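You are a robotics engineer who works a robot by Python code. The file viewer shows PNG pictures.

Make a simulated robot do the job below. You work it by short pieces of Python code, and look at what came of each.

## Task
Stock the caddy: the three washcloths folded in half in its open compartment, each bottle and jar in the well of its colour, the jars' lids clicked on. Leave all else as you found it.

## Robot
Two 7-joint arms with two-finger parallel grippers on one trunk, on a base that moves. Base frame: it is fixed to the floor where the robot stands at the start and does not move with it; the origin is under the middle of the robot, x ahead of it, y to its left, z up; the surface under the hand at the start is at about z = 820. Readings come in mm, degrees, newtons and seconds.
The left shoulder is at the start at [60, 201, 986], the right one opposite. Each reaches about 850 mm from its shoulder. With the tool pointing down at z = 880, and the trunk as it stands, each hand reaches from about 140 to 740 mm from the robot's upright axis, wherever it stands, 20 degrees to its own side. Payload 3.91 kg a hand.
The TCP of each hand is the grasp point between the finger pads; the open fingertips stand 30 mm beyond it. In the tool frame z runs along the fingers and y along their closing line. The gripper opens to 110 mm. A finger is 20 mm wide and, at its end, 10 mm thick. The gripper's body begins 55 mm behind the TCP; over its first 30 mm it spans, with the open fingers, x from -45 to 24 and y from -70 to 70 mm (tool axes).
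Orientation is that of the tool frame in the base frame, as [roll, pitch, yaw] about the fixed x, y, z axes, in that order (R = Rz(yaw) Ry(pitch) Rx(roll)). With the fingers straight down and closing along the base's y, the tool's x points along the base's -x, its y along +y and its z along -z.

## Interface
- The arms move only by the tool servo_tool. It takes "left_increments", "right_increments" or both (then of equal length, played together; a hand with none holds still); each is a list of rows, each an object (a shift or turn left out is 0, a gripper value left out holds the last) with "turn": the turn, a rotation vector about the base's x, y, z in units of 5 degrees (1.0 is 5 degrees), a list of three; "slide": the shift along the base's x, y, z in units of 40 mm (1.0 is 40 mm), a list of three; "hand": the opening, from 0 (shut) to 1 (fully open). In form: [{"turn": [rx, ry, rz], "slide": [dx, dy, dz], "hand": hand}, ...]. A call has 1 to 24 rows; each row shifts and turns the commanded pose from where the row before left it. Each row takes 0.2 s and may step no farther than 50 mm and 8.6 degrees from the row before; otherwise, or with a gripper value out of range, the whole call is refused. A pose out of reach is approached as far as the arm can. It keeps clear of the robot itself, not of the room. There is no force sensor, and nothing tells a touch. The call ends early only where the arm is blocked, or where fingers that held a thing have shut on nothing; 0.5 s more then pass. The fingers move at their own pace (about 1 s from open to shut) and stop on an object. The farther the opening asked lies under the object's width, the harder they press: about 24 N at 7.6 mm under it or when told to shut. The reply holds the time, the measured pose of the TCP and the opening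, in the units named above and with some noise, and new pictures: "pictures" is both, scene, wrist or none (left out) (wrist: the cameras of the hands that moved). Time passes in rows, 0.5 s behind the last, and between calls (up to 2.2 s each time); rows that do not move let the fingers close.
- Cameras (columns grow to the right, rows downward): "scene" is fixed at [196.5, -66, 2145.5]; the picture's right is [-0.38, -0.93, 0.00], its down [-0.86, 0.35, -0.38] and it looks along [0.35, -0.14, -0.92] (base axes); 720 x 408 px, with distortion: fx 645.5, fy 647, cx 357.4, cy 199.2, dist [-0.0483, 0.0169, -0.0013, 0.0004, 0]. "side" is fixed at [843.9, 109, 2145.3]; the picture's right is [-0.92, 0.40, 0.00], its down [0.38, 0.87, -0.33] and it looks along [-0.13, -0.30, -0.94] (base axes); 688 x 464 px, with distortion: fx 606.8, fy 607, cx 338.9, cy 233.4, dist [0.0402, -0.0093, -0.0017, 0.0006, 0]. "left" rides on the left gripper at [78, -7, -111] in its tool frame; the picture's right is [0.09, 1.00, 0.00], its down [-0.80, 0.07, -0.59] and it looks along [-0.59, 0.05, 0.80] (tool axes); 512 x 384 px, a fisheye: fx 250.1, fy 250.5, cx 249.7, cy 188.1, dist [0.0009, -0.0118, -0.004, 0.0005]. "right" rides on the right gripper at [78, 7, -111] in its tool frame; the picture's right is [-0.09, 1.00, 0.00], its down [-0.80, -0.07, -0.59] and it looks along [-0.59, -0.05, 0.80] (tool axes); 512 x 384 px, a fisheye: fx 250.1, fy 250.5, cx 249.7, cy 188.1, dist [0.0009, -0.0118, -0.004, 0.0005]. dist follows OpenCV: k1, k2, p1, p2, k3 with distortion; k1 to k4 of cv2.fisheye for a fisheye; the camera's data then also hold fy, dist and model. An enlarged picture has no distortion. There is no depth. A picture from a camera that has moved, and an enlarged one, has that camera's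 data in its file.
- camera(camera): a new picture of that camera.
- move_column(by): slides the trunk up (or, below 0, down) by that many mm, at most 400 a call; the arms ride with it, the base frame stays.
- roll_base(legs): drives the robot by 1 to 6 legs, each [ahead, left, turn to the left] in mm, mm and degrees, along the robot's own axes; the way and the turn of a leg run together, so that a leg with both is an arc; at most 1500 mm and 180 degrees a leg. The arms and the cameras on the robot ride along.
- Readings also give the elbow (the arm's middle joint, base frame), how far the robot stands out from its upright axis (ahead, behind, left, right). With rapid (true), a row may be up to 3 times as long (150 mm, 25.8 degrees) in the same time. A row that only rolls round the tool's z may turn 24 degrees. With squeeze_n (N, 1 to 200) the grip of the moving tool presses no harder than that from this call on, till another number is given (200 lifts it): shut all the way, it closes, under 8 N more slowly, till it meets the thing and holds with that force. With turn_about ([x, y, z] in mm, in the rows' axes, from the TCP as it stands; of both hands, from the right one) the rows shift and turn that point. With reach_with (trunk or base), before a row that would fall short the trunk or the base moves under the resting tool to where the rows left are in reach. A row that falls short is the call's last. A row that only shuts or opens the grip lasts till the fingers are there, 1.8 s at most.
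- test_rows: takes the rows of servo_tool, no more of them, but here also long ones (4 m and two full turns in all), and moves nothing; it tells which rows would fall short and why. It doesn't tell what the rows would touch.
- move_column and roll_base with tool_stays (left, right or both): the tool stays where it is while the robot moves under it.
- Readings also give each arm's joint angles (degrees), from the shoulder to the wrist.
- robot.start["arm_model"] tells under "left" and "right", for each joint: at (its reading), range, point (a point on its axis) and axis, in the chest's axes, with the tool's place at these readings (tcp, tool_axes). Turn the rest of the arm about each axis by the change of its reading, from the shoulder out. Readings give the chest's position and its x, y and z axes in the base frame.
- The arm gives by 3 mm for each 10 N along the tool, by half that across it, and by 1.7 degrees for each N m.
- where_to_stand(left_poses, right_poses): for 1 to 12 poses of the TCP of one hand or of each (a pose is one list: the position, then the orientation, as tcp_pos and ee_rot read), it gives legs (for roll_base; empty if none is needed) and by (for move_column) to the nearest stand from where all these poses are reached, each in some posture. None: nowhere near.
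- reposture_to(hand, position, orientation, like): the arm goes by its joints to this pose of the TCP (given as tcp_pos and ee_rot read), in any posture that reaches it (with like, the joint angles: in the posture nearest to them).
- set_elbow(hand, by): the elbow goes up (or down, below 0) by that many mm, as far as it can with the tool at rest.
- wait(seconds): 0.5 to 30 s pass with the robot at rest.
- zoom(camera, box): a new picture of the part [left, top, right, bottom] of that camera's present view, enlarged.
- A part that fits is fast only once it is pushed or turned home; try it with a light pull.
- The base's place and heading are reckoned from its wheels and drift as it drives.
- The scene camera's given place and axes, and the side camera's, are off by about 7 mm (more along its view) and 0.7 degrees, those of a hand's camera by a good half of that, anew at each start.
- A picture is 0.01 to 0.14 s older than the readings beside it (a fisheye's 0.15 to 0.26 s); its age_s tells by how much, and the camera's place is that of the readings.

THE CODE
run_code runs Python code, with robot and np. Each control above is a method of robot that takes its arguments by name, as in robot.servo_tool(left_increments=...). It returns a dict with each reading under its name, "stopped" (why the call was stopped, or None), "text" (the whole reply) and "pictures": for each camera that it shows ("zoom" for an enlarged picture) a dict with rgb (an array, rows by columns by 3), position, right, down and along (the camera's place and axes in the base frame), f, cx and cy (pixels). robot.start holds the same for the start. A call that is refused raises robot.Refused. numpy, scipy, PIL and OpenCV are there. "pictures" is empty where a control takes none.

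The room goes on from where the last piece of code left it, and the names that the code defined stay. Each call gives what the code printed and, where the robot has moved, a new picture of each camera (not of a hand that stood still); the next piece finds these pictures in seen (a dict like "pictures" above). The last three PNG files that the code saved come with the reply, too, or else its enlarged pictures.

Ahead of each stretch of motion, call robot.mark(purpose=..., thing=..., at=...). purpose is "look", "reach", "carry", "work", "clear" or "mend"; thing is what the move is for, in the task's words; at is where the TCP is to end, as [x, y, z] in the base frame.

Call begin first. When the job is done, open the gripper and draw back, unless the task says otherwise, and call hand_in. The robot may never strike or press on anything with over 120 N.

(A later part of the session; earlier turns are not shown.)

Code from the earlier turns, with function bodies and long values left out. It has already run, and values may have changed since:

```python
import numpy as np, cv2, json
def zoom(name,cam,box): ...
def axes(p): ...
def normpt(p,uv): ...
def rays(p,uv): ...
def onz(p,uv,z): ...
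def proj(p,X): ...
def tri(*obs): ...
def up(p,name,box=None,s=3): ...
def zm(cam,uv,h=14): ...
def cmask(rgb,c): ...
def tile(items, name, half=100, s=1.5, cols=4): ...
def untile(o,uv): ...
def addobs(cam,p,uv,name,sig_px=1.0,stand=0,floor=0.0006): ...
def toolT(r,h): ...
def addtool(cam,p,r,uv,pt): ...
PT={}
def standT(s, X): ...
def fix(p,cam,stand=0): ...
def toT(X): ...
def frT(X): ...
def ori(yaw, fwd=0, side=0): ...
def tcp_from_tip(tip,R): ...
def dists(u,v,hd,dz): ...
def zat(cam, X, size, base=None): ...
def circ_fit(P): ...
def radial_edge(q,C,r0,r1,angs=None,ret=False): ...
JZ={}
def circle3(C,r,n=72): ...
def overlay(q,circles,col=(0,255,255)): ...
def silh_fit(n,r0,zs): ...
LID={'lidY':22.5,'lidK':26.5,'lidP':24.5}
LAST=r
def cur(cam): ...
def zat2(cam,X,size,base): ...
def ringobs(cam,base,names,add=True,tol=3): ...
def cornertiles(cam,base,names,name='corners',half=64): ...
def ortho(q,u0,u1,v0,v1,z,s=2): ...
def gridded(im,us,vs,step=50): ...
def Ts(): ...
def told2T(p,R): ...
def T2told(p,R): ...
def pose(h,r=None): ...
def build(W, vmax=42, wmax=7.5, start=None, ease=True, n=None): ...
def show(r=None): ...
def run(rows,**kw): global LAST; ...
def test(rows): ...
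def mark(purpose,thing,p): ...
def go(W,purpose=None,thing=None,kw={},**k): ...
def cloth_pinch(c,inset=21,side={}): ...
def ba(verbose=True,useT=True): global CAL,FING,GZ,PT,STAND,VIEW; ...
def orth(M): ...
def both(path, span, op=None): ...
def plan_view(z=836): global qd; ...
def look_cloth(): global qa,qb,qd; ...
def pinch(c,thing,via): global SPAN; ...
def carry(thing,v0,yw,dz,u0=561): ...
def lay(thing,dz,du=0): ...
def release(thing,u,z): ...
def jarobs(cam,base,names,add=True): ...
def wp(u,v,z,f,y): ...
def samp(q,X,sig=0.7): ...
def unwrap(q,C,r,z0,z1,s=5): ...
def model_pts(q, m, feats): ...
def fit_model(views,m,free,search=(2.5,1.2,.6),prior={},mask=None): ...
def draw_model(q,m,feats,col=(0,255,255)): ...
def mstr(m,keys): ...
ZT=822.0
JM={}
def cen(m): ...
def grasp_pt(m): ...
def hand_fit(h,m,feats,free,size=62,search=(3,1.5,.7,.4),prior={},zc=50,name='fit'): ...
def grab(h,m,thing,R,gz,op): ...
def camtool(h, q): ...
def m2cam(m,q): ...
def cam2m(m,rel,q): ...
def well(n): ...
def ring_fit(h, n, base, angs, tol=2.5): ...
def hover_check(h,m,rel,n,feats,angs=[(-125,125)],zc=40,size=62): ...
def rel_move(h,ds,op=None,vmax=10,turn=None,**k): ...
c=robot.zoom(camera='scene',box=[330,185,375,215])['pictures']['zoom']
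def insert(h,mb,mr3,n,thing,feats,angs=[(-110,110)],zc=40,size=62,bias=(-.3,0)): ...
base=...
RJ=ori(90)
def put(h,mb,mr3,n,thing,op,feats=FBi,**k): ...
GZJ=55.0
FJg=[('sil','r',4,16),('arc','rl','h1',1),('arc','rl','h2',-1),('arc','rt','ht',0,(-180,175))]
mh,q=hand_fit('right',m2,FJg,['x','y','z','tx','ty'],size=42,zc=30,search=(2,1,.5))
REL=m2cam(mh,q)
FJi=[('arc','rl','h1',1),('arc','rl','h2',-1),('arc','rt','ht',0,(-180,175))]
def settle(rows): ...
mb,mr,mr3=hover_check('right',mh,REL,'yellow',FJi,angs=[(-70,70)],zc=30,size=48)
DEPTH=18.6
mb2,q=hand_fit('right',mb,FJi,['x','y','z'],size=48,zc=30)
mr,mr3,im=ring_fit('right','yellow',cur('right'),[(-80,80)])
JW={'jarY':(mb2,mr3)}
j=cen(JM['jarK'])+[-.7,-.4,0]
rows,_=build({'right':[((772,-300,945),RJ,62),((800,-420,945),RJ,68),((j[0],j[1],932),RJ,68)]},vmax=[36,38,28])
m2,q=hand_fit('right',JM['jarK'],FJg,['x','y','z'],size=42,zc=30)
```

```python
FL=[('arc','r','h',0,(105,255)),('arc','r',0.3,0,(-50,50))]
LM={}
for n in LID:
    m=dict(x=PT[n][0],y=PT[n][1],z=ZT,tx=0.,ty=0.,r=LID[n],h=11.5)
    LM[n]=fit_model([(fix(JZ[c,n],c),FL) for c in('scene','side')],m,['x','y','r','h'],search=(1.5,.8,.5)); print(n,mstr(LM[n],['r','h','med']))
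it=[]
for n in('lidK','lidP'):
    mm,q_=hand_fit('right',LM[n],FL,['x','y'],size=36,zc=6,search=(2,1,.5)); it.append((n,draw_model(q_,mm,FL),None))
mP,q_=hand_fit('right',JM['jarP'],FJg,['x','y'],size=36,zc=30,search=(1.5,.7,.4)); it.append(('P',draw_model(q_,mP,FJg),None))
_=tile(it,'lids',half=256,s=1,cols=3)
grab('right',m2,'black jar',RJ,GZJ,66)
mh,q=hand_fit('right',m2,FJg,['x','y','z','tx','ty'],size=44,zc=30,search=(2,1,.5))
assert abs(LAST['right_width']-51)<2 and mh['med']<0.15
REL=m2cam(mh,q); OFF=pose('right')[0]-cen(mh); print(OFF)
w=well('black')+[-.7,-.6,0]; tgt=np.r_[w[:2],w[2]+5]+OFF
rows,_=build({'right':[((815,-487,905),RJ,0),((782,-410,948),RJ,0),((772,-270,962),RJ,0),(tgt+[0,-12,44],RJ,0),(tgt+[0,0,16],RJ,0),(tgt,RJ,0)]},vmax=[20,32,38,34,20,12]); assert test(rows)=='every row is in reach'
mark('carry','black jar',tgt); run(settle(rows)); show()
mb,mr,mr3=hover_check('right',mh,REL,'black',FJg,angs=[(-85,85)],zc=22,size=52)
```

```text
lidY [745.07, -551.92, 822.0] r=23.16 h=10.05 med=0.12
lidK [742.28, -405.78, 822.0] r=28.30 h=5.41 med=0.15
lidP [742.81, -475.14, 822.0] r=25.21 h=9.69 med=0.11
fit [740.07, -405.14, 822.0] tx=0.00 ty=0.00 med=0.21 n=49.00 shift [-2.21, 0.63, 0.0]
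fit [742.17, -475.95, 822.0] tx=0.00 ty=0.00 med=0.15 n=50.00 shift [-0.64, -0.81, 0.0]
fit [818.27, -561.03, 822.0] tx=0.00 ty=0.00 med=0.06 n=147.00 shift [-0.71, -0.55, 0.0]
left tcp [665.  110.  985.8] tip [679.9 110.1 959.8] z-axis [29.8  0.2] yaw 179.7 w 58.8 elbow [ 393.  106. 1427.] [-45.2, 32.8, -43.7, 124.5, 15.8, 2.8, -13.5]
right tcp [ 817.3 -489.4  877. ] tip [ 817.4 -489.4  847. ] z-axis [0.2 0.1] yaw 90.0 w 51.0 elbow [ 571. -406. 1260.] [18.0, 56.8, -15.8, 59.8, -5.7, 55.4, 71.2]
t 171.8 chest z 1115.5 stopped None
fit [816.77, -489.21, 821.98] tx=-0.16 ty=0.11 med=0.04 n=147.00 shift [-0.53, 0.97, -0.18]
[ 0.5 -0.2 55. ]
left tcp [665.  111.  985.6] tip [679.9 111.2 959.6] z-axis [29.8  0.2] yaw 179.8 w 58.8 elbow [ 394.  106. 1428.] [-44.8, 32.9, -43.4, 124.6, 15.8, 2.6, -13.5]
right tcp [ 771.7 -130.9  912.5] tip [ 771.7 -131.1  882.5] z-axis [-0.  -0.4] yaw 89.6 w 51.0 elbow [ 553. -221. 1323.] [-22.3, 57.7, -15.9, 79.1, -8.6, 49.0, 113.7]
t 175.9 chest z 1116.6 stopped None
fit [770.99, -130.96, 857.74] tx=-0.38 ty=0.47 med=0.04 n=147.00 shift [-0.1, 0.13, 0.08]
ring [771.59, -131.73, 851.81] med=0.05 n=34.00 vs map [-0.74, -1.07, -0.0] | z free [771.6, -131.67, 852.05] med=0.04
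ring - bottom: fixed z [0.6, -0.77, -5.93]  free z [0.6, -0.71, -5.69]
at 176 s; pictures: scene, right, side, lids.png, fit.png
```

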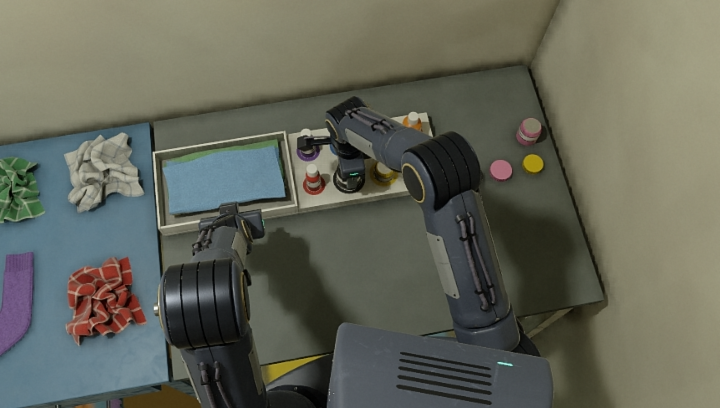

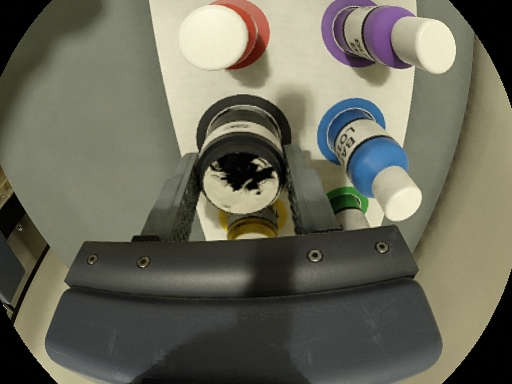

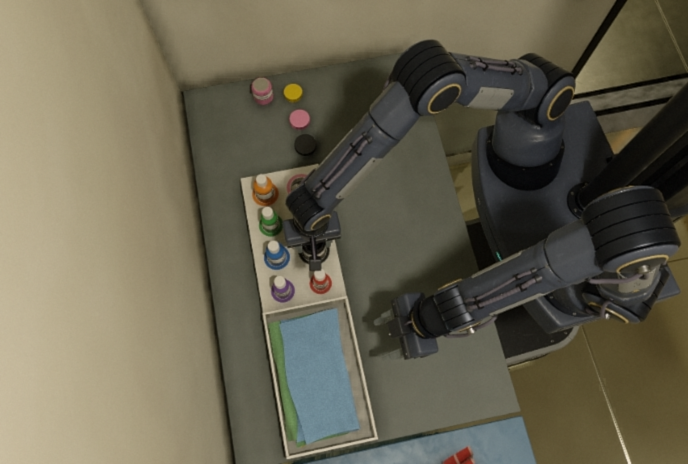

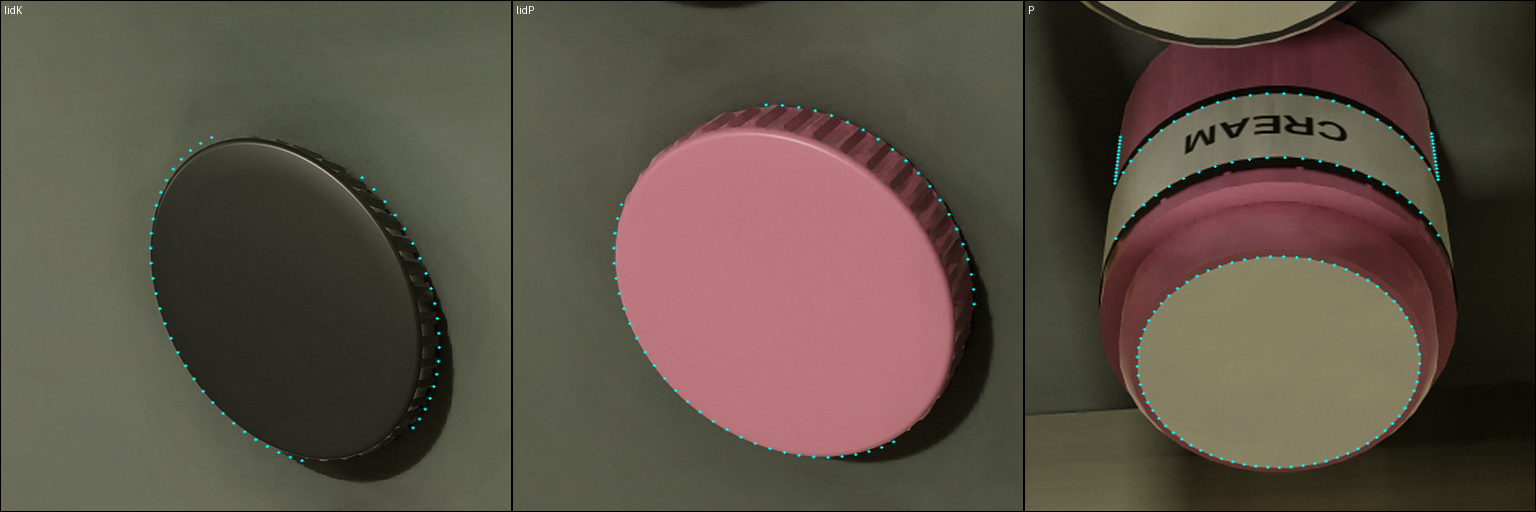

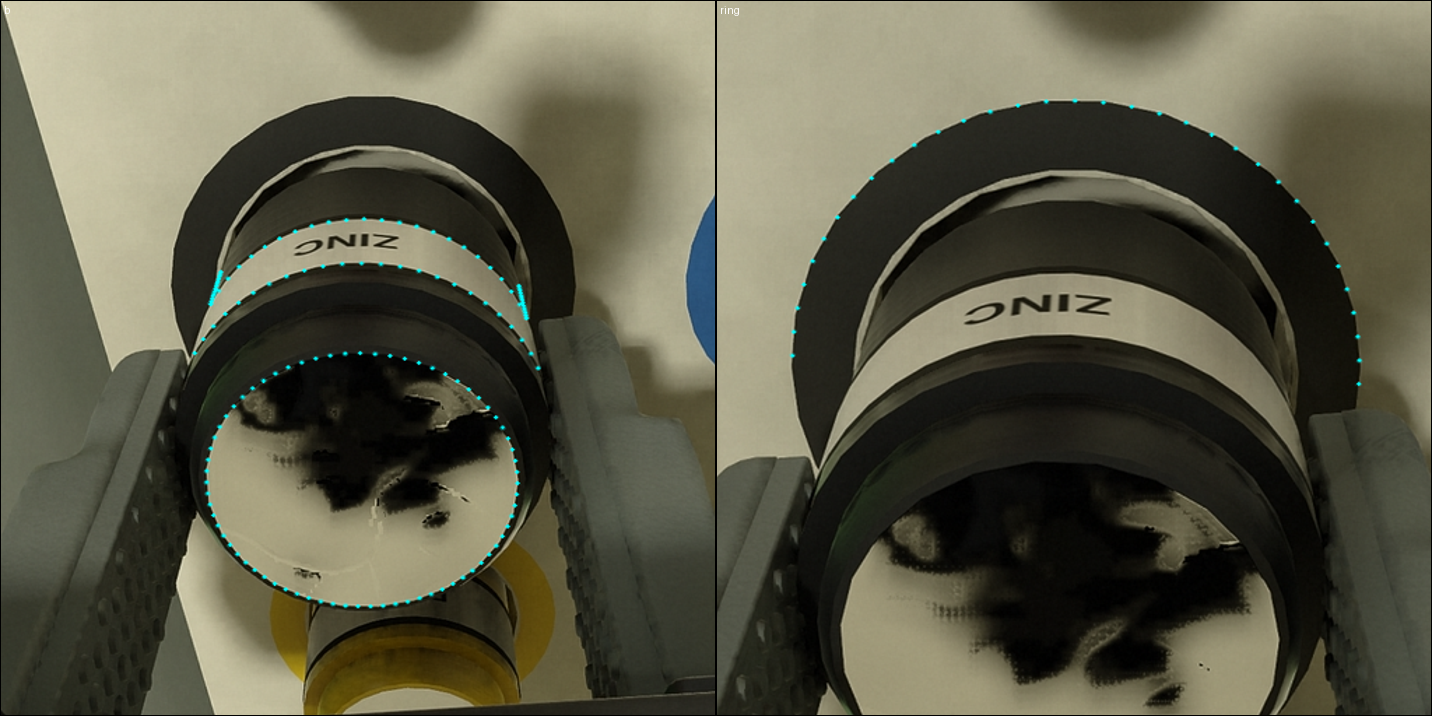

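```python
def insert(h,mb,mr3,n,thing,feats,angs=[(-110,110)],zc=40,size=62,bias=(0,0)):
    rel=m2cam(mb,fix(cur(h),h,1)); d=cen(mr3)-cen(mb)+[bias[0],bias[1],0]
    mark('carry',thing,pose(h)[0]+d-[0,0,DEPTH])
    run(rel_move(h,[[d[0],d[1],min(-.1,d[2]+3)],[d[0],d[1],d[2]-7]],vmax=5)); z1=pose(h)[0][2]
    mb,mr,mr3=hover_check(h,mb,rel,n,feats,angs,zc,size); d=cen(mr3)-cen(mb)
    if d[2]<3.5 or np.hypot(d[0],d[1])>1.8: print('NOT IN'); return mb,mr3,False
    run(settle(rel_move(h,[[d[0]*.4,d[1]*.4,7-DEPTH]],vmax=7)))
    mb,mr,mr3=hover_check(h,mb,rel,n,feats,[(-70,70)],zc,size); show(); d=cen(mr3)-cen(mb)
    return mb,mr3,d[2]>16.5
JK=dict(angs=[(-80,80)],zc=30,size=52,bias=(0,0))
JW['jarK']=put('right',mb,mr3,'black','black jar',64,feats=FJi,**JK)
p0=pose('right')[0]; RW=ori(90,0,-15); gP=cen(mP)+[0,0,39.5]-16*RW[:,2]
mark('clear','black jar',p0+[0,0,45]); run(rel_move('right',[[0,0,48]],vmax=22))
rows,_=build({'right':[((772,-300,950),RJ,62),((800,-450,948),ori(90,0,-13),64),(gP-56*RW[:,2],RW,64)]},vmax=[40,38,24]); assert test(rows)=='every row is in reach'
mark('reach','pink jar',gP-56*RW[:,2]); run(settle(rows)); show(); print(LAST['stands out'])
m2,q=hand_fit('right',mP,FJg,['x','y','z'],size=42,zc=30,search=(1.5,.7,.4))
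_=tile([('b',draw_model(q,m2,FJg),None)],'fit2',half=256,s=1.2,cols=1)
```

```text
fit [771.72, -132.27, 844.38] tx=-0.39 ty=0.49 med=0.03 n=119.00 shift [0.0, 0.02, -0.01]
ring [771.59, -131.03, 851.81] med=0.09 n=32.00 vs map [-0.74, -0.36, -0.0] | z free [771.57, -131.33, 850.59] med=0.04
ring - bottom: fixed z [-0.13, 1.24, 7.43]  free z [-0.15, 0.94, 6.21]
fit [771.89, -131.7, 834.37] tx=-0.27 ty=0.37 med=0.02 n=119.00 shift [-0.01, 0.02, -0.02]
ring [771.87, -131.08, 851.81] med=0.04 n=28.00 vs map [-0.46, -0.41, -0.0] | z free [771.87, -131.08, 851.8] med=0.04
ring - bottom: fixed z [-0.02, 0.62, 17.44]  free z [-0.01, 0.62, 17.44]
left tcp [664.8 111.  985.8] tip [679.7 111.1 959.8] z-axis [29.8  0.2] yaw 179.8 w 58.8 elbow [ 394.  106. 1428.] [-44.8, 32.9, -43.4, 124.6, 15.8, 2.6, -13.5]
right tcp [ 772.6 -131.9  889.1] tip [ 772.7 -132.   859.1] z-axis [ 0.1 -0.3] yaw 89.6 w 51.0 elbow [ 562. -218. 1310.] [-21.2, 60.4, -15.9, 78.9, -8.4, 46.4, 113.4]
t 177.9 chest z 1116.7 stopped None
fit [771.74, -132.08, 834.2] tx=-0.01 ty=0.25 med=0.04 n=119.00 shift [-0.15, -0.38, -0.16]
ring [771.67, -131.77, 851.81] med=0.06 n=32.00 vs map [-0.66, -1.1, -0.0] | z free [771.7, -131.67, 852.21] med=0.05
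released: ring-bottom [-0.   0.4 18. ]
left tcp [665.  110.1 985.8] tip [679.9 110.2 959.8] z-axis [29.8  0.2] yaw 179.8 w 58.8 elbow [ 394.  106. 1428.] [-44.8, 32.9, -43.4, 124.6, 15.8, 2.6, -13.5]
right tcp [ 818.6 -543.5  930.4] tip [ 818.7 -551.2  901.4] z-axis [  0.2 -14.9] yaw 90.1 w 64.1 elbow [ 565. -387. 1285.] [13.0, 53.5, -23.6, 59.5, -15.8, 55.4, 76.6]
t 184.4 chest z 1116.6 stopped None
[630.0, 290.0, 300.0, 530.0]
fit [818.19, -560.51, 821.82] tx=0.00 ty=0.00 med=0.04 n=147.00 shift [-0.08, 0.52, -0.18]
at 184 s; pictures: scene, right, side, fit.png, fit2.png
```

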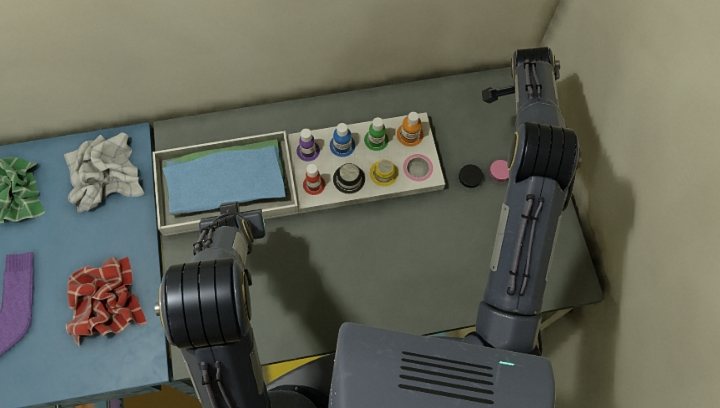

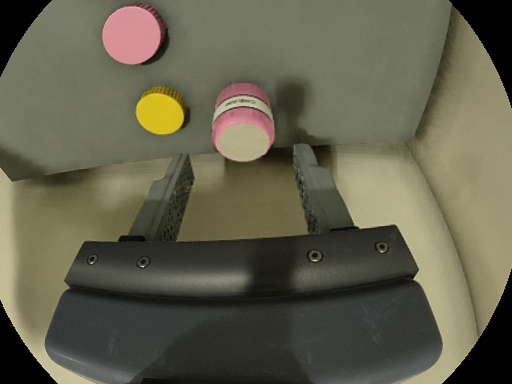

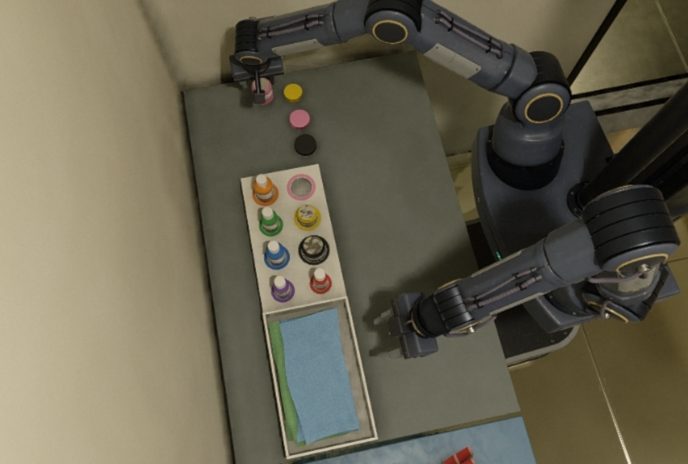

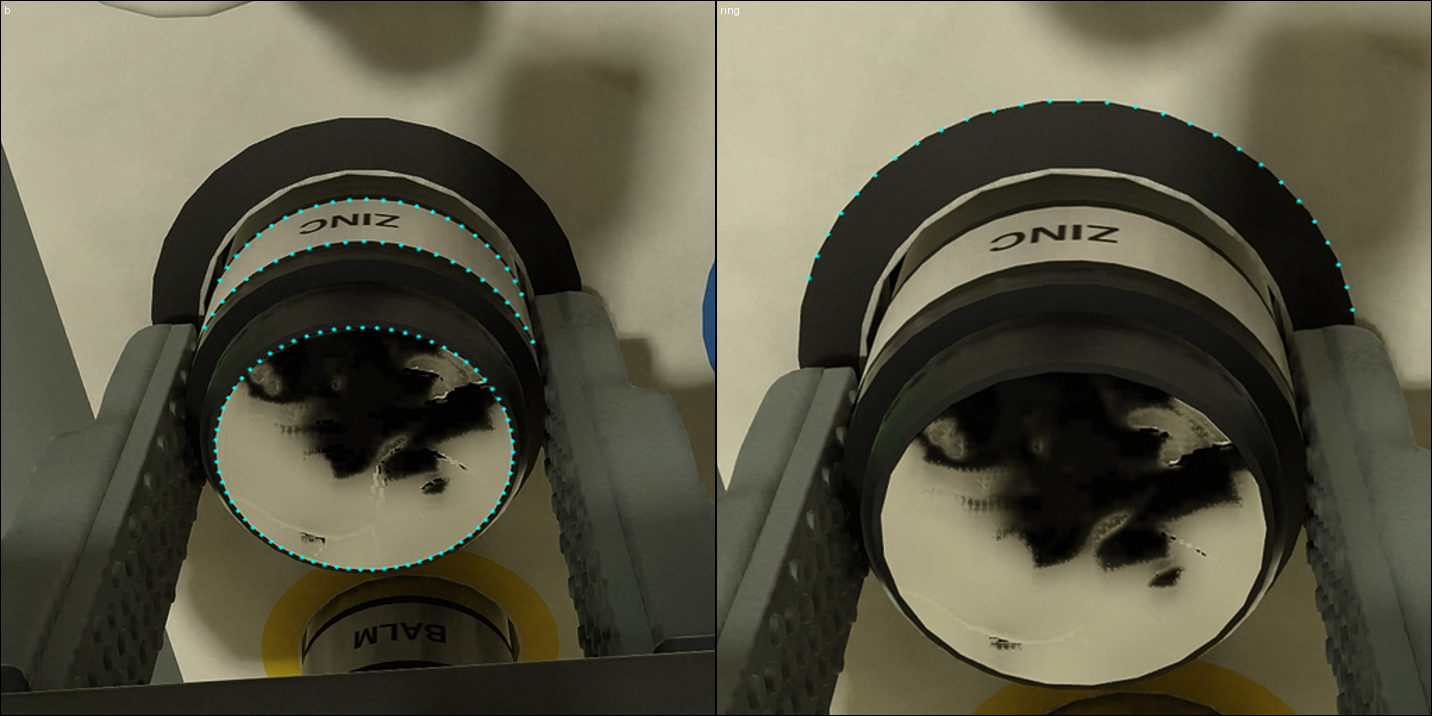

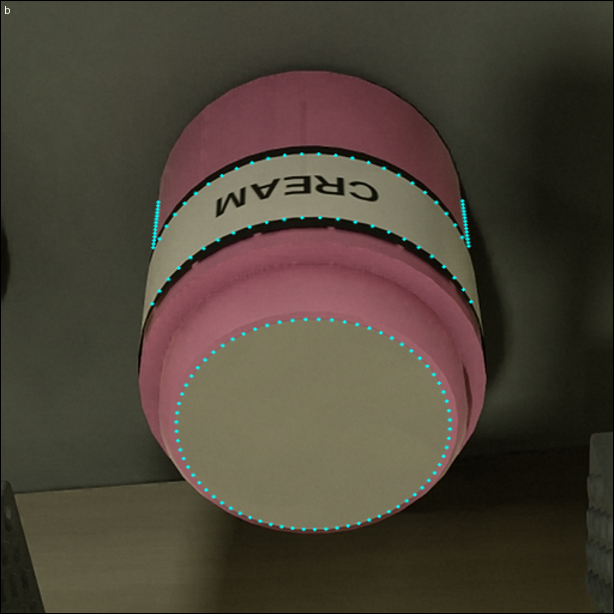

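```python
lidY_view=fix(zat2('right',frT(cen(LM['lidY'])+[0,0,6]),36,cur('right')),'right',1)
gP=cen(m2)+[0.4,0,39.5]-16*RW[:,2]
rows,_=build({'right':[(gP,RW,62)]},vmax=20); assert test(rows)=='every row is in reach'
rows['right']+=[{'hand':62/110},{'hand':0.0}]; mark('reach','pink jar',gP); run(rows); show()
mh,q=hand_fit('right',m2,FJg,['x','y','z','tx','ty'],size=44,zc=30,search=(1.5,.7,.4))
assert abs(LAST['right_width']-47)<2 and mh['med']<0.15
REL=m2cam(mh,q); OFF=pose('right')[0]-cen(mh); print(OFF)
w=well('pink')+[-.7,-.7,0]; tgt=np.r_[w[:2],w[2]+5]+OFF
rows,_=build({'right':[((816,-550,902),RW,0),((788,-450,926),RW,0),((773,-350,928),RW,0),(tgt+[0,-6,12],RW,0),(tgt,RW,0)]},vmax=[20,32,36,28,12]); assert test(rows)=='every row is in reach'
mark('carry','pink jar',tgt); run(settle(rows)); show()
mb,mr,mr3=hover_check('right',mh,REL,'pink',FJg,angs=[(-85,85)],zc=22,size=52)
```

```text
left tcp [665.  110.  985.8] tip [679.9 110.1 959.8] z-axis [29.8  0.2] yaw 179.7 w 58.8 elbow [ 394.  106. 1428.] [-44.8, 32.9, -43.4, 124.6, 15.8, 2.6, -13.5]
right tcp [ 818.6 -555.5  876.3] tip [ 818.4 -563.2  847.3] z-axis [ -0.4 -14.9] yaw 90.1 w 47.0 elbow [ 581. -396. 1249.] [16.4, 59.6, -23.3, 56.7, -15.0, 51.7, 76.3]
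t 186.9 chest z 1116.6 stopped None
fit [817.57, -560.85, 821.75] tx=0.06 ty=0.25 med=0.03 n=147.00 shift [-0.62, -0.34, -0.08]
[ 1.   5.4 54.6]
left tcp [664.9 110.8 985.6] tip [679.8 110.9 959.6] z-axis [29.8  0.2] yaw 179.8 w 58.8 elbow [ 393.  106. 1427.] [-45.2, 32.8, -43.8, 124.5, 15.8, 2.9, -13.5]
right tcp [ 772.7 -281.7  912.1] tip [ 772.8 -289.5  883.1] z-axis [  0.1 -15.1] yaw 90.0 w 47.0 elbow [ 550. -246. 1331.] [-18.7, 54.3, -26.9, 84.4, -18.2, 48.2, 108.8]
t 190.1 chest z 1115.3 stopped None
fit [772.15, -287.31, 857.7] tx=-0.25 ty=-0.13 med=0.03 n=147.00 shift [0.02, -0.01, 0.02]
ring [771.67, -287.27, 851.81] med=0.04 n=34.00 vs map [-0.86, -0.68, -0.04] | z free [771.69, -287.03, 852.31] med=0.04
ring - bottom: fixed z [-0.48, 0.04, -5.89]  free z [-0.46, 0.28, -5.38]
at 190 s; pictures: scene, right, side, fit.png
```

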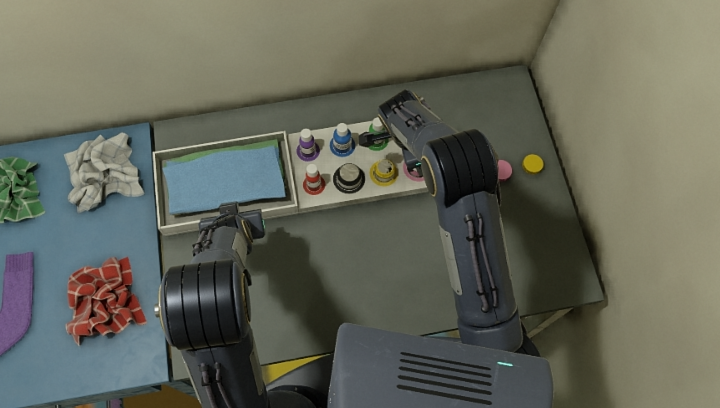

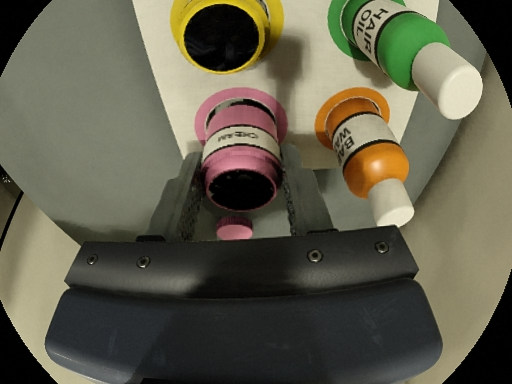

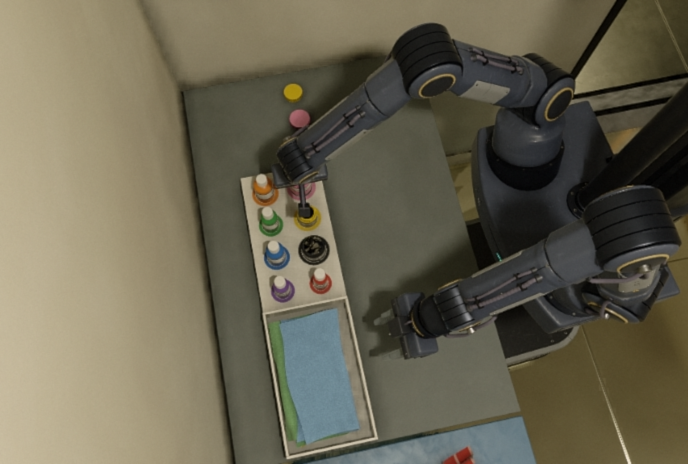

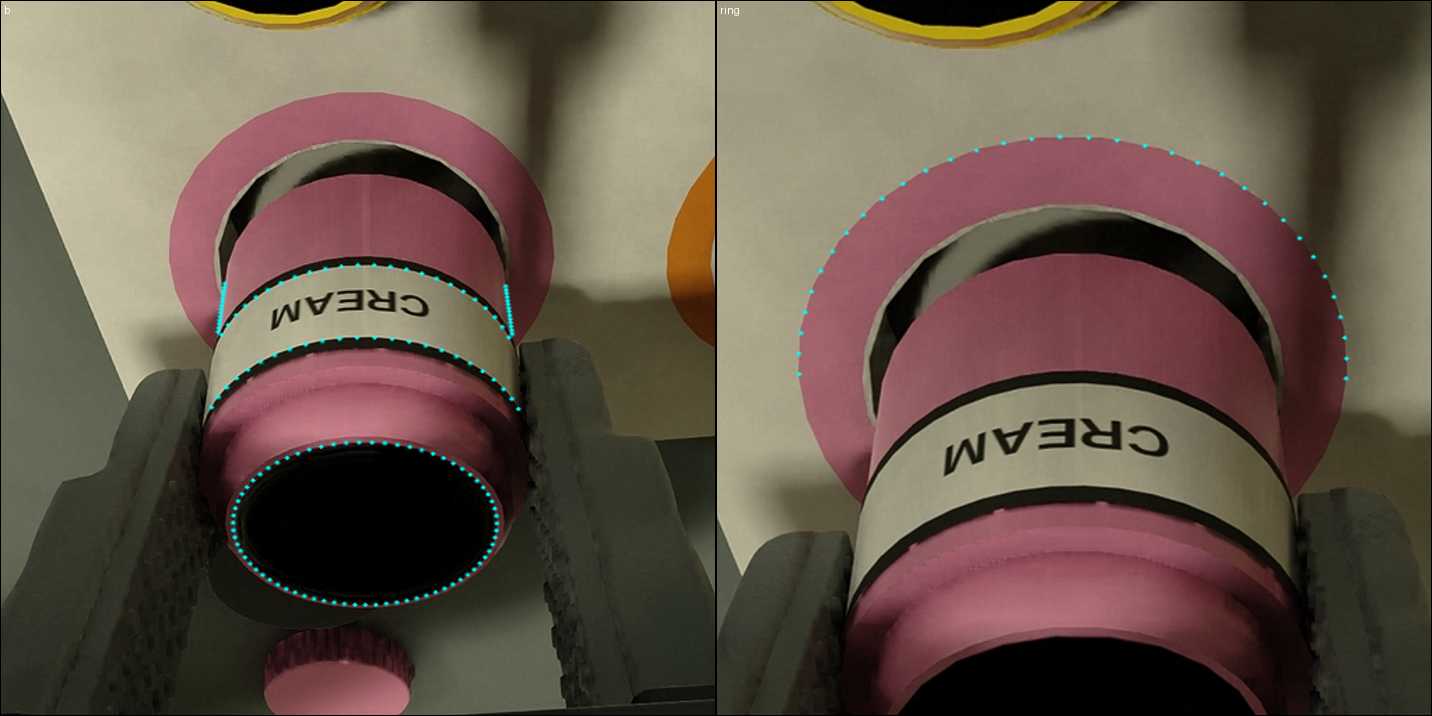

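```python
JW['jarP']=put('right',mb,mr3,'pink','pink jar',60,feats=FJi,**JK)
p0=pose('right')[0]; c=toT(PT['lidK'])+[-.6,-.5,0]
mark('clear','pink jar',p0+[0,0,45]); run(rel_move('right',[-46*RW[:,2]],vmax=22))
rows,_=build({'right':[((757,-350,938),ori(90,0,-5),68),((c[0],c[1]+3,915),RJ,68),((c[0],c[1],885),RJ,68)]},vmax=[30,26,18]); assert test(rows)=='every row is in reach'
mark('reach','black lid',(c[0],c[1],885)); run(settle(rows)); show()
base=cur('right'); it=[]; LV={}
for n in LID:
    LV[n]=fix(zat2('right',np.r_[PT[n][:2],828],36,base),'right',1); it.append((n,overlay(LV[n],[(np.r_[PT[n][:2],833.5],LID[n]),(np.r_[PT[n][:2],822],LID[n])]),None))
_=tile(it,'lids',half=256,s=1.1,cols=3)
```

```text
fit [772.03, -287.56, 844.89] tx=-0.26 ty=-0.16 med=0.04 n=119.00 shift [0.06, 0.2, 0.28]
ring [771.76, -286.47, 851.81] med=0.06 n=32.00 vs map [-0.76, 0.12, -0.04] | z free [771.67, -286.95, 850.89] med=0.03
ring - bottom: fixed z [-0.26, 1.09, 6.92]  free z [-0.36, 0.61, 6.0]
fit [771.54, -287.56, 834.48] tx=-0.30 ty=-0.05 med=0.04 n=119.00 shift [0.01, 0.2, 0.34]
ring [771.78, -286.51, 851.81] med=0.05 n=28.00 vs map [-0.75, 0.09, -0.04] | z free [771.69, -287.04, 850.87] med=0.02
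ring - bottom: fixed z [0.24, 1.05, 17.33]  free z [0.14, 0.51, 16.39]
left tcp [664.9 110.8 985.7] tip [679.8 110.9 959.7] z-axis [29.8  0.2] yaw 179.8 w 58.8 elbow [ 393.  106. 1427.] [-45.2, 32.8, -43.8, 124.5, 15.8, 2.9, -13.5]
right tcp [ 772.1 -282.1  888.5] tip [ 772.1 -289.9  859.5] z-axis [  0.  -15.1] yaw 90.0 w 47.0 elbow [ 560. -243. 1318.] [-17.7, 57.1, -26.9, 84.3, -17.9, 45.5, 109.3]
t 192.1 chest z 1115.3 stopped None
Traceback (most recent call last):
  File "code90", line 1, in <module>
    JW['jarP']=put('right',mb,mr3,'pink','pink jar',60,feats=FJi,**JK)
               ~~~^^^^^^^^^^^^^^^^^^^^^^^^^^^^^^^^^^^^^^^^^^^^^^^^^^^^
  File "code77", line 3, in put
    if not ok: raise RuntimeError('not in')
               ^^^^^^^^^^^^^^^^^^^^^^^^^^^^
RuntimeError: not in
at 192 s; pictures: scene, right, side, fit.png
```

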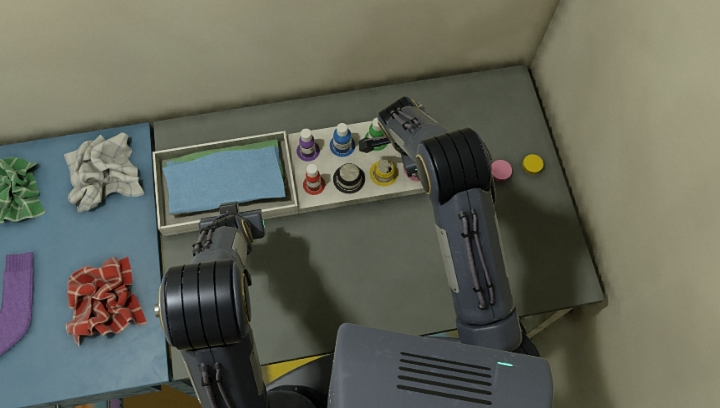

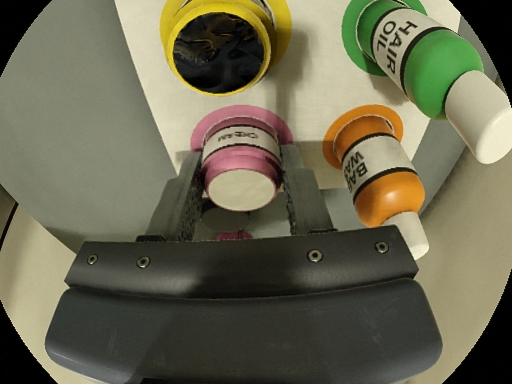

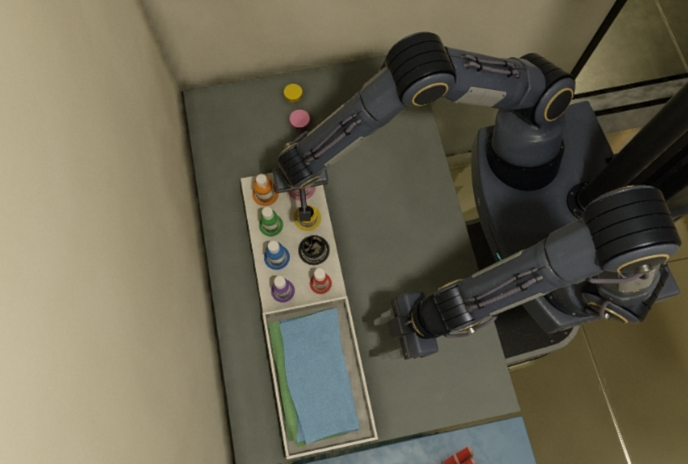

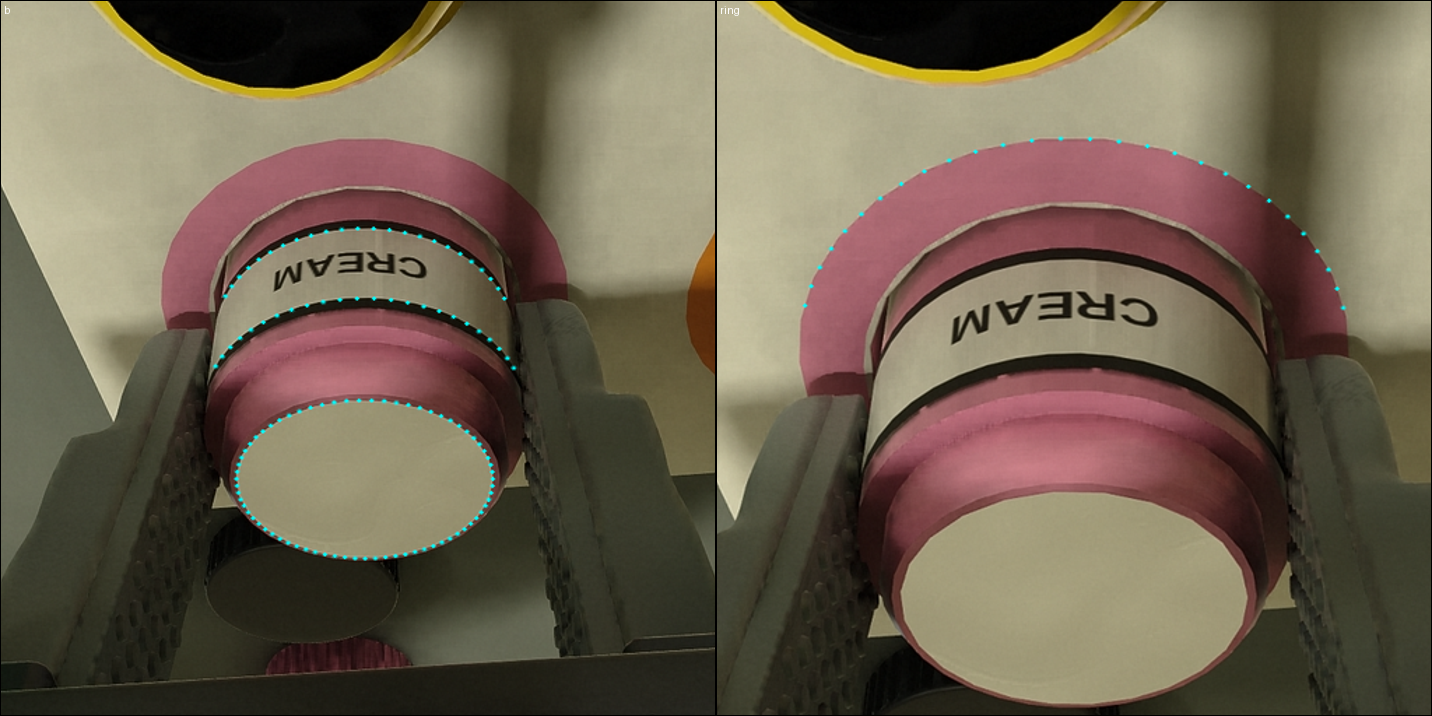

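```python
p0=pose('right')[0]; c=toT(PT['lidK'])+[-.6,-.5,0]
mark('clear','pink jar',p0+[0,0,45]); run({'right':[{'hand':60/110}]})
mb2,q=hand_fit('right',cam2m(mh,REL,fix(cur('right'),'right',1)),FJi,['x','y','z','tx','ty'],size=48,zc=30); mr,mr3,im=ring_fit('right','pink',cur('right'),[(-85,85)]); print(cen(mr3)-cen(mb2)); JW['jarP']=(mb2,mr3)
run(rel_move('right',[-46*RW[:,2]],vmax=22))
rows,_=build({'right':[((757,-350,938),ori(90,0,-5),68),((c[0],c[1]+3,915),RJ,68),((c[0],c[1],885),RJ,68)]},vmax=[30,26,18]); assert test(rows)=='every row is in reach'
mark('reach','black lid',(c[0],c[1],885)); run(settle(rows)); show()
base=cur('right'); it=[]; LV={}
for n in LID:
    LV[n]=fix(zat2('right',np.r_[PT[n][:2],828],36,base),'right',1); it.append((n,overlay(LV[n],[(np.r_[PT[n][:2],833.5],LID[n]),(np.r_[PT[n][:2],822],LID[n])]),None))
_=tile(it,'lids',half=256,s=1.1,cols=3)
```

```text
fit [771.59, -287.43, 834.03] tx=-0.12 ty=0.23 med=0.04 n=119.00 shift [0.09, -0.02, 0.89]
ring [771.91, -287.06, 851.81] med=0.05 n=34.00 vs map [-0.62, -0.47, -0.04] | z free [771.93, -286.86, 852.18] med=0.04
[ 0.3  0.6 18.1]
left tcp [664.8 110.3 985.8] tip [679.8 110.4 959.8] z-axis [29.8  0.2] yaw 179.8 w 58.8 elbow [ 394.  106. 1427.] [-45.0, 32.9, -43.6, 124.5, 15.8, 2.7, -13.5]
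right tcp [ 741.1 -405.6  885.5] tip [ 741.2 -405.7  855.5] z-axis [ 0.3 -0.1] yaw 90.0 w 66.9 elbow [ 536. -375. 1329.] [7.8, 45.2, -17.7, 89.0, -9.9, 40.1, 81.7]
t 196.0 chest z 1116.0 stopped None
at 196 s; pictures: scene, right, side, lids.png
```

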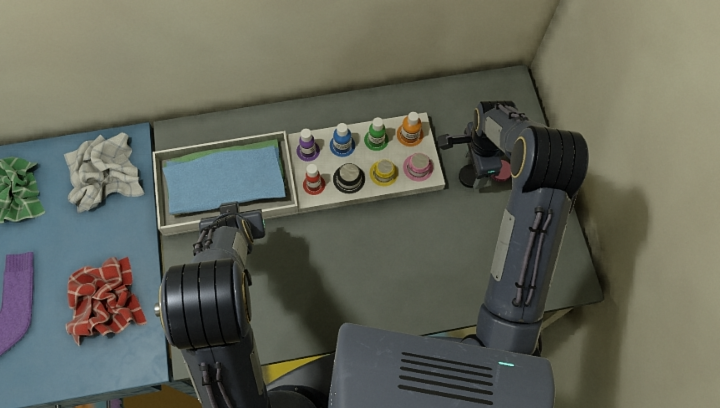

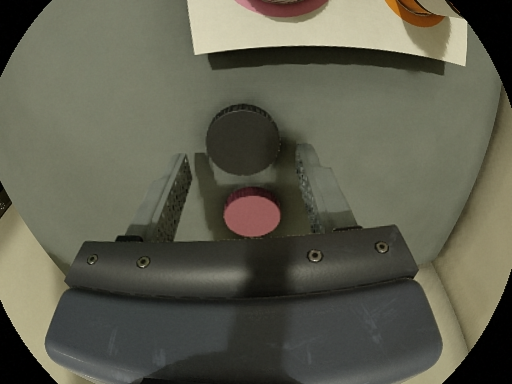

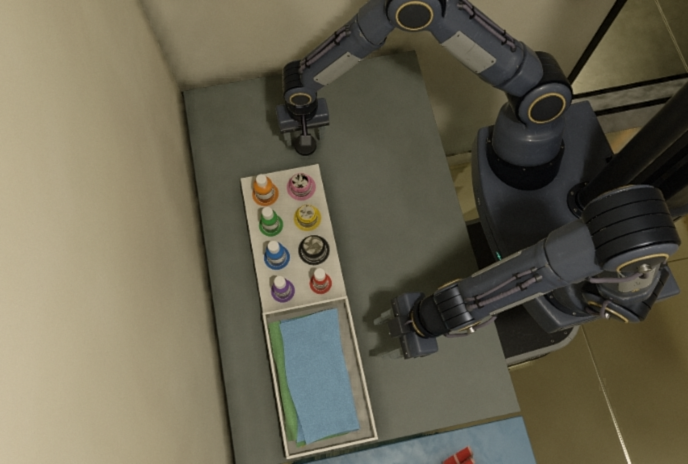

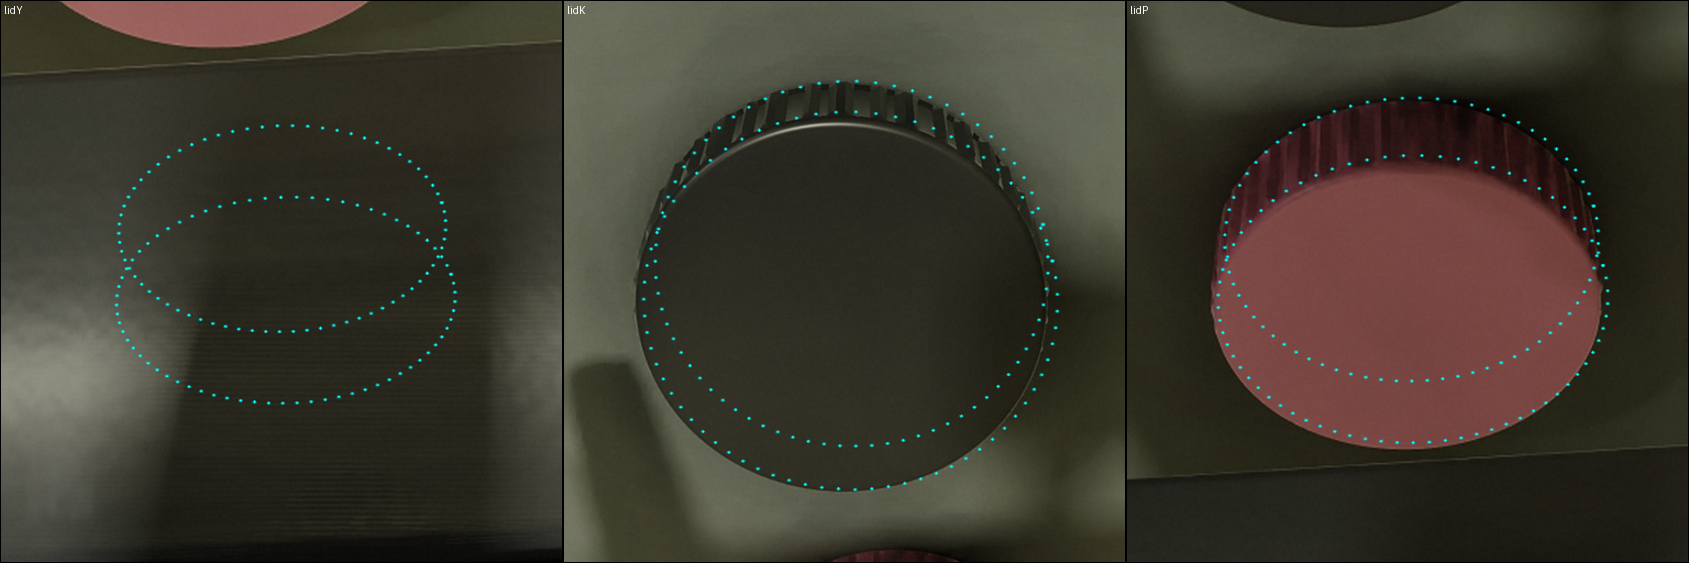

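```python
FL=[('arc','rT','h',0,(100,260)),('arc','rB',0.2,0,(-55,55))]
def lid0(n): return dict(x=PT[n][0],y=PT[n][1],z=ZT,tx=0.,ty=0.,rT=LID[n]-.1,rB=LID[n],h=11.7)
for n,v in(('lidP',LV['lidP']),('lidY',lidY_view),('lidK',LV['lidK'])):
    m=lid0(n); sh=frT([-1,-.4,0]); m['x']+=sh[0]; m['y']+=sh[1]
    mm=fit_model([(v,FL)],m,['x','y','rT','rB'],search=(1.2,.7,.4)); print(n,'hand',mstr(mm,['rT','rB','med']))
    mm=fit_model([(v,FL)],m,['x','y','h'],search=(1.2,.7,.4)); print(n,'hand',mstr(mm,['h','med']))
    mf=fit_model([(fix(JZ[c,n],c),FL) for c in('scene','side')],lid0(n),['x','y','h'],search=(.8,.5,.3)); print(n,'fixed',mstr(mf,['h','med'])); LM[n]=mm
it=[('K',draw_model(LV['lidK'],LM['lidK'],FL),None)]
JF={}
for n,wn in(('jarK','black'),('jarY','yellow'),('jarP','pink')):
    m=dict(JM[n]); m.update(x=PT[wn][0],y=PT[wn][1],z=834.2); F=[('arc','rl','h2',-1),('arc','rl','h1',1),('arc','rt','ht',0,(-100,100))]
    vs=[(fix(zat(c,np.r_[PT[wn][:2],865],42),c),F) for c in('scene','side')]
    JF[n]=fit_model(vs,m,['x','y','z'],search=(1.5,.7,.4)); print(n,mstr(JF[n],['med']),'off the well',(cen(JF[n])-well(wn)).round(2)); it.append((n,draw_model(vs[0][0],JF[n],F),None))
_=tile(it,'lids',half=230,s=.9,cols=4)
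```

```text
lidP hand [741.8, -475.63, 822.0] rT=24.39 rB=25.18 med=0.03
lidP hand [741.86, -474.86, 822.0] h=12.36 med=0.03
lidP fixed [742.87, -474.28, 822.0] h=12.64 med=0.12
lidY hand [744.74, -551.86, 822.0] rT=22.33 rB=22.93 med=0.04
lidY hand [745.03, -551.46, 822.0] h=12.13 med=0.05
lidY fixed [745.14, -551.16, 822.0] h=12.51 med=0.12
lidK hand [740.75, -405.2, 822.0] rT=26.17 rB=26.83 med=0.02
lidK hand [740.79, -404.85, 822.0] h=11.78 med=0.07
lidK fixed [741.44, -404.16, 822.0] h=11.89 med=0.18
jarK [772.62, -131.16, 833.87] med=0.05 off the well [  0.3  -0.5 -17.9]
jarY [771.97, -209.33, 833.95] med=0.08 off the well [ -0.5  -0.7 -17.9]
jarP [772.22, -287.08, 834.4] med=0.06 off the well [ -0.3  -0.5 -17.4]
at 196 s; pictures: lids.png
```

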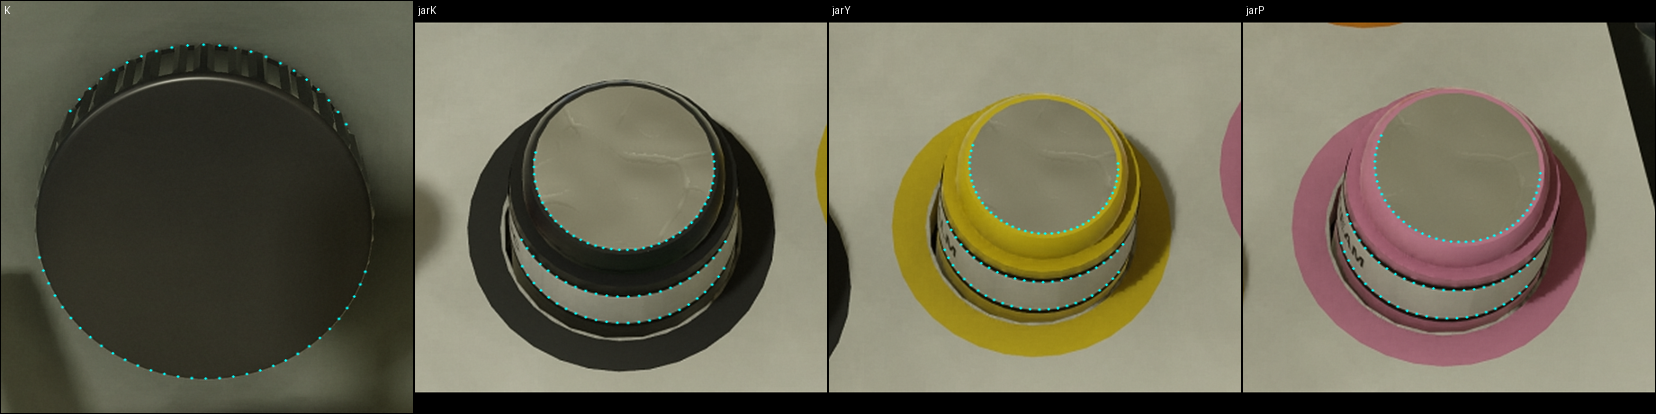

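```python
for n in LM: LM[n].update(rT=LID[n]-.25,rB=LID[n]+.4,h=11.7)
LM['lidK']=fit_model([(LV['lidK'],FL)],LM['lidK'],['x','y'],search=(.6,.4))
FLg=[('arc','rT','h',0,(118,242)),('arc','rB',0.2,0,(-55,55))]
def grab_lid(n,m,R,thing,op,tipz=1.8):
    tip=cen(m)+[0.5,0,tipz]+np.array([0,1.,0])*R[1,2]/-R[2,2]*4; g=tcp_from_tip(tip,R)
    rows,_=build({'right':[(g,R,op)]},vmax=14); assert test(rows)=='every row is in reach'
    rows['right']+=[{'hand':op/110},{'hand':0.0}]; mark('reach',thing,g); run(rows); show()
    mh,q=hand_fit('right',m,FLg,['x','y'],size=38,zc=6,search=(2,1,.5))
    _=tile([('b',draw_model(q,mh,FLg),None)],'fit2',half=256,s=1.2,cols=1)
    assert abs(LAST['right_width']-2*LID[n]+.5)<2.5
    return mh,m2cam(mh,q),pose('right')[0]-cen(mh)
FJl=[('arc','rl','h1',1,(-58,58)),('arc','rl','h2',-1,(-55,55))]
def lid_check(ml,rel,jn,wn,lidfree=['x','y','z']):
    base=cur('right'); qb=fix(base,'right',1); mg=cam2m(ml,rel,qb)
    mr,mr3,im=ring_fit('right',wn,base,[(-80,80)])
    p=zat2('right',np.r_[PT[wn][:2],880],46,base); q=fix(p,'right',1)
    ml2=fit_model([(q,FLg)],mg,lidfree,search=(1.5,.7,.4),prior={'z':(mg['z'],.5)})
    mj=dict(JF[jn]); off=np.array([JF[jn][k] for k in 'xy'])-PT[wn][:2]; mj.update(x=mr['x']+off[0],y=mr['y']+off[1],z=mr['z']-17.7)
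    mj2=fit_model([(q,FJl)],mj,['x','y'],search=(1.2,.6,.4))
    print('lid',mstr(ml2,['med']),'in hand moved',(cen(ml2)-cen(mg)).round(2).tolist()); print('jar by ring',mstr(mj,[]),' by label',mstr(mj2,['med']))
    print('jar - lid',(cen(mj2)-cen(ml2)).round(2).tolist(),' lid bottom over jar bottom',round(ml2['z']-mj2['z'],2))
    _=tile([('b',draw_model(draw_model(q,ml2,FLg),mj2,FJl,(255,0,0)),None),('plain',q,None)],'fit',half=256,s=1.5,cols=2)
    return ml2,mj2
ml,REL,OFF=grab_lid('lidK',LM['lidK'],RJ,'black lid',66); print(OFF)
tgt=cen(JF['jarK'])+[-.7,-.5,0]; tgt[2]=834.2+52.1+3; tgt=tgt+OFF
rows,_=build({'right':[((742,-403,885),RJ,0),((757,-360,926),RJ,0),((771,-280,936),RJ,0),(tgt+[0,-12,12],RJ,0),(tgt,RJ,0)]},vmax=[20,30,36,34,12]); assert test(rows)=='every row is in reach'
mark('carry','black lid',tgt); run(settle(rows)); show()
ml2,mj2=lid_check(ml,REL,'jarK','black')
```

```text
left tcp [664.9 110.3 985.7] tip [679.9 110.4 959.7] z-axis [29.8  0.2] yaw 179.8 w 58.8 elbow [ 394.  106. 1427.] [-45.0, 32.9, -43.6, 124.5, 15.8, 2.7, -13.5]
right tcp [ 741.7 -405.1  853.6] tip [ 741.7 -405.1  823.6] z-axis [ 0. -0.] yaw 89.9 w 51.8 elbow [ 553. -375. 1308.] [9.2, 49.5, -17.5, 87.9, -9.3, 37.2, 81.4]
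t 198.7 chest z 1116.0 stopped None
fit [741.06, -404.72, 822.0] tx=0.00 ty=0.00 med=0.08 n=46.00 shift [0.28, 0.41, 0.0]
[ 0.6 -0.4 31.6]
left tcp [665.  111.  985.6] tip [679.9 111.2 959.6] z-axis [29.8  0.2] yaw 179.8 w 58.8 elbow [ 393.  106. 1427.] [-45.1, 32.9, -43.7, 124.5, 15.8, 2.8, -13.5]
right tcp [ 773.1 -131.   920.7] tip [ 773.1 -131.   890.7] z-axis [-0.  -0.1] yaw 89.9 w 51.8 elbow [ 549. -220. 1327.] [-23.2, 57.0, -17.1, 78.8, -6.9, 50.1, 112.0]
t 201.6 chest z 1115.6 stopped None
ring [772.15, -129.51, 851.81] med=0.11 n=32.00 vs map [-0.18, 1.16, -0.0] | z free [772.09, -129.91, 849.84] med=0.05
lid [772.44, -130.59, 888.88] med=0.05 in hand moved [-0.12, -0.09, -0.26]
jar by ring [772.44, -130.0, 834.11]   by label [772.43, -129.62, 834.11] med=0.09
jar - lid [-0.01, 0.98, -54.77]  lid bottom over jar bottom 54.77
at 202 s; pictures: scene, right, side, fit2.png, fit.png
```

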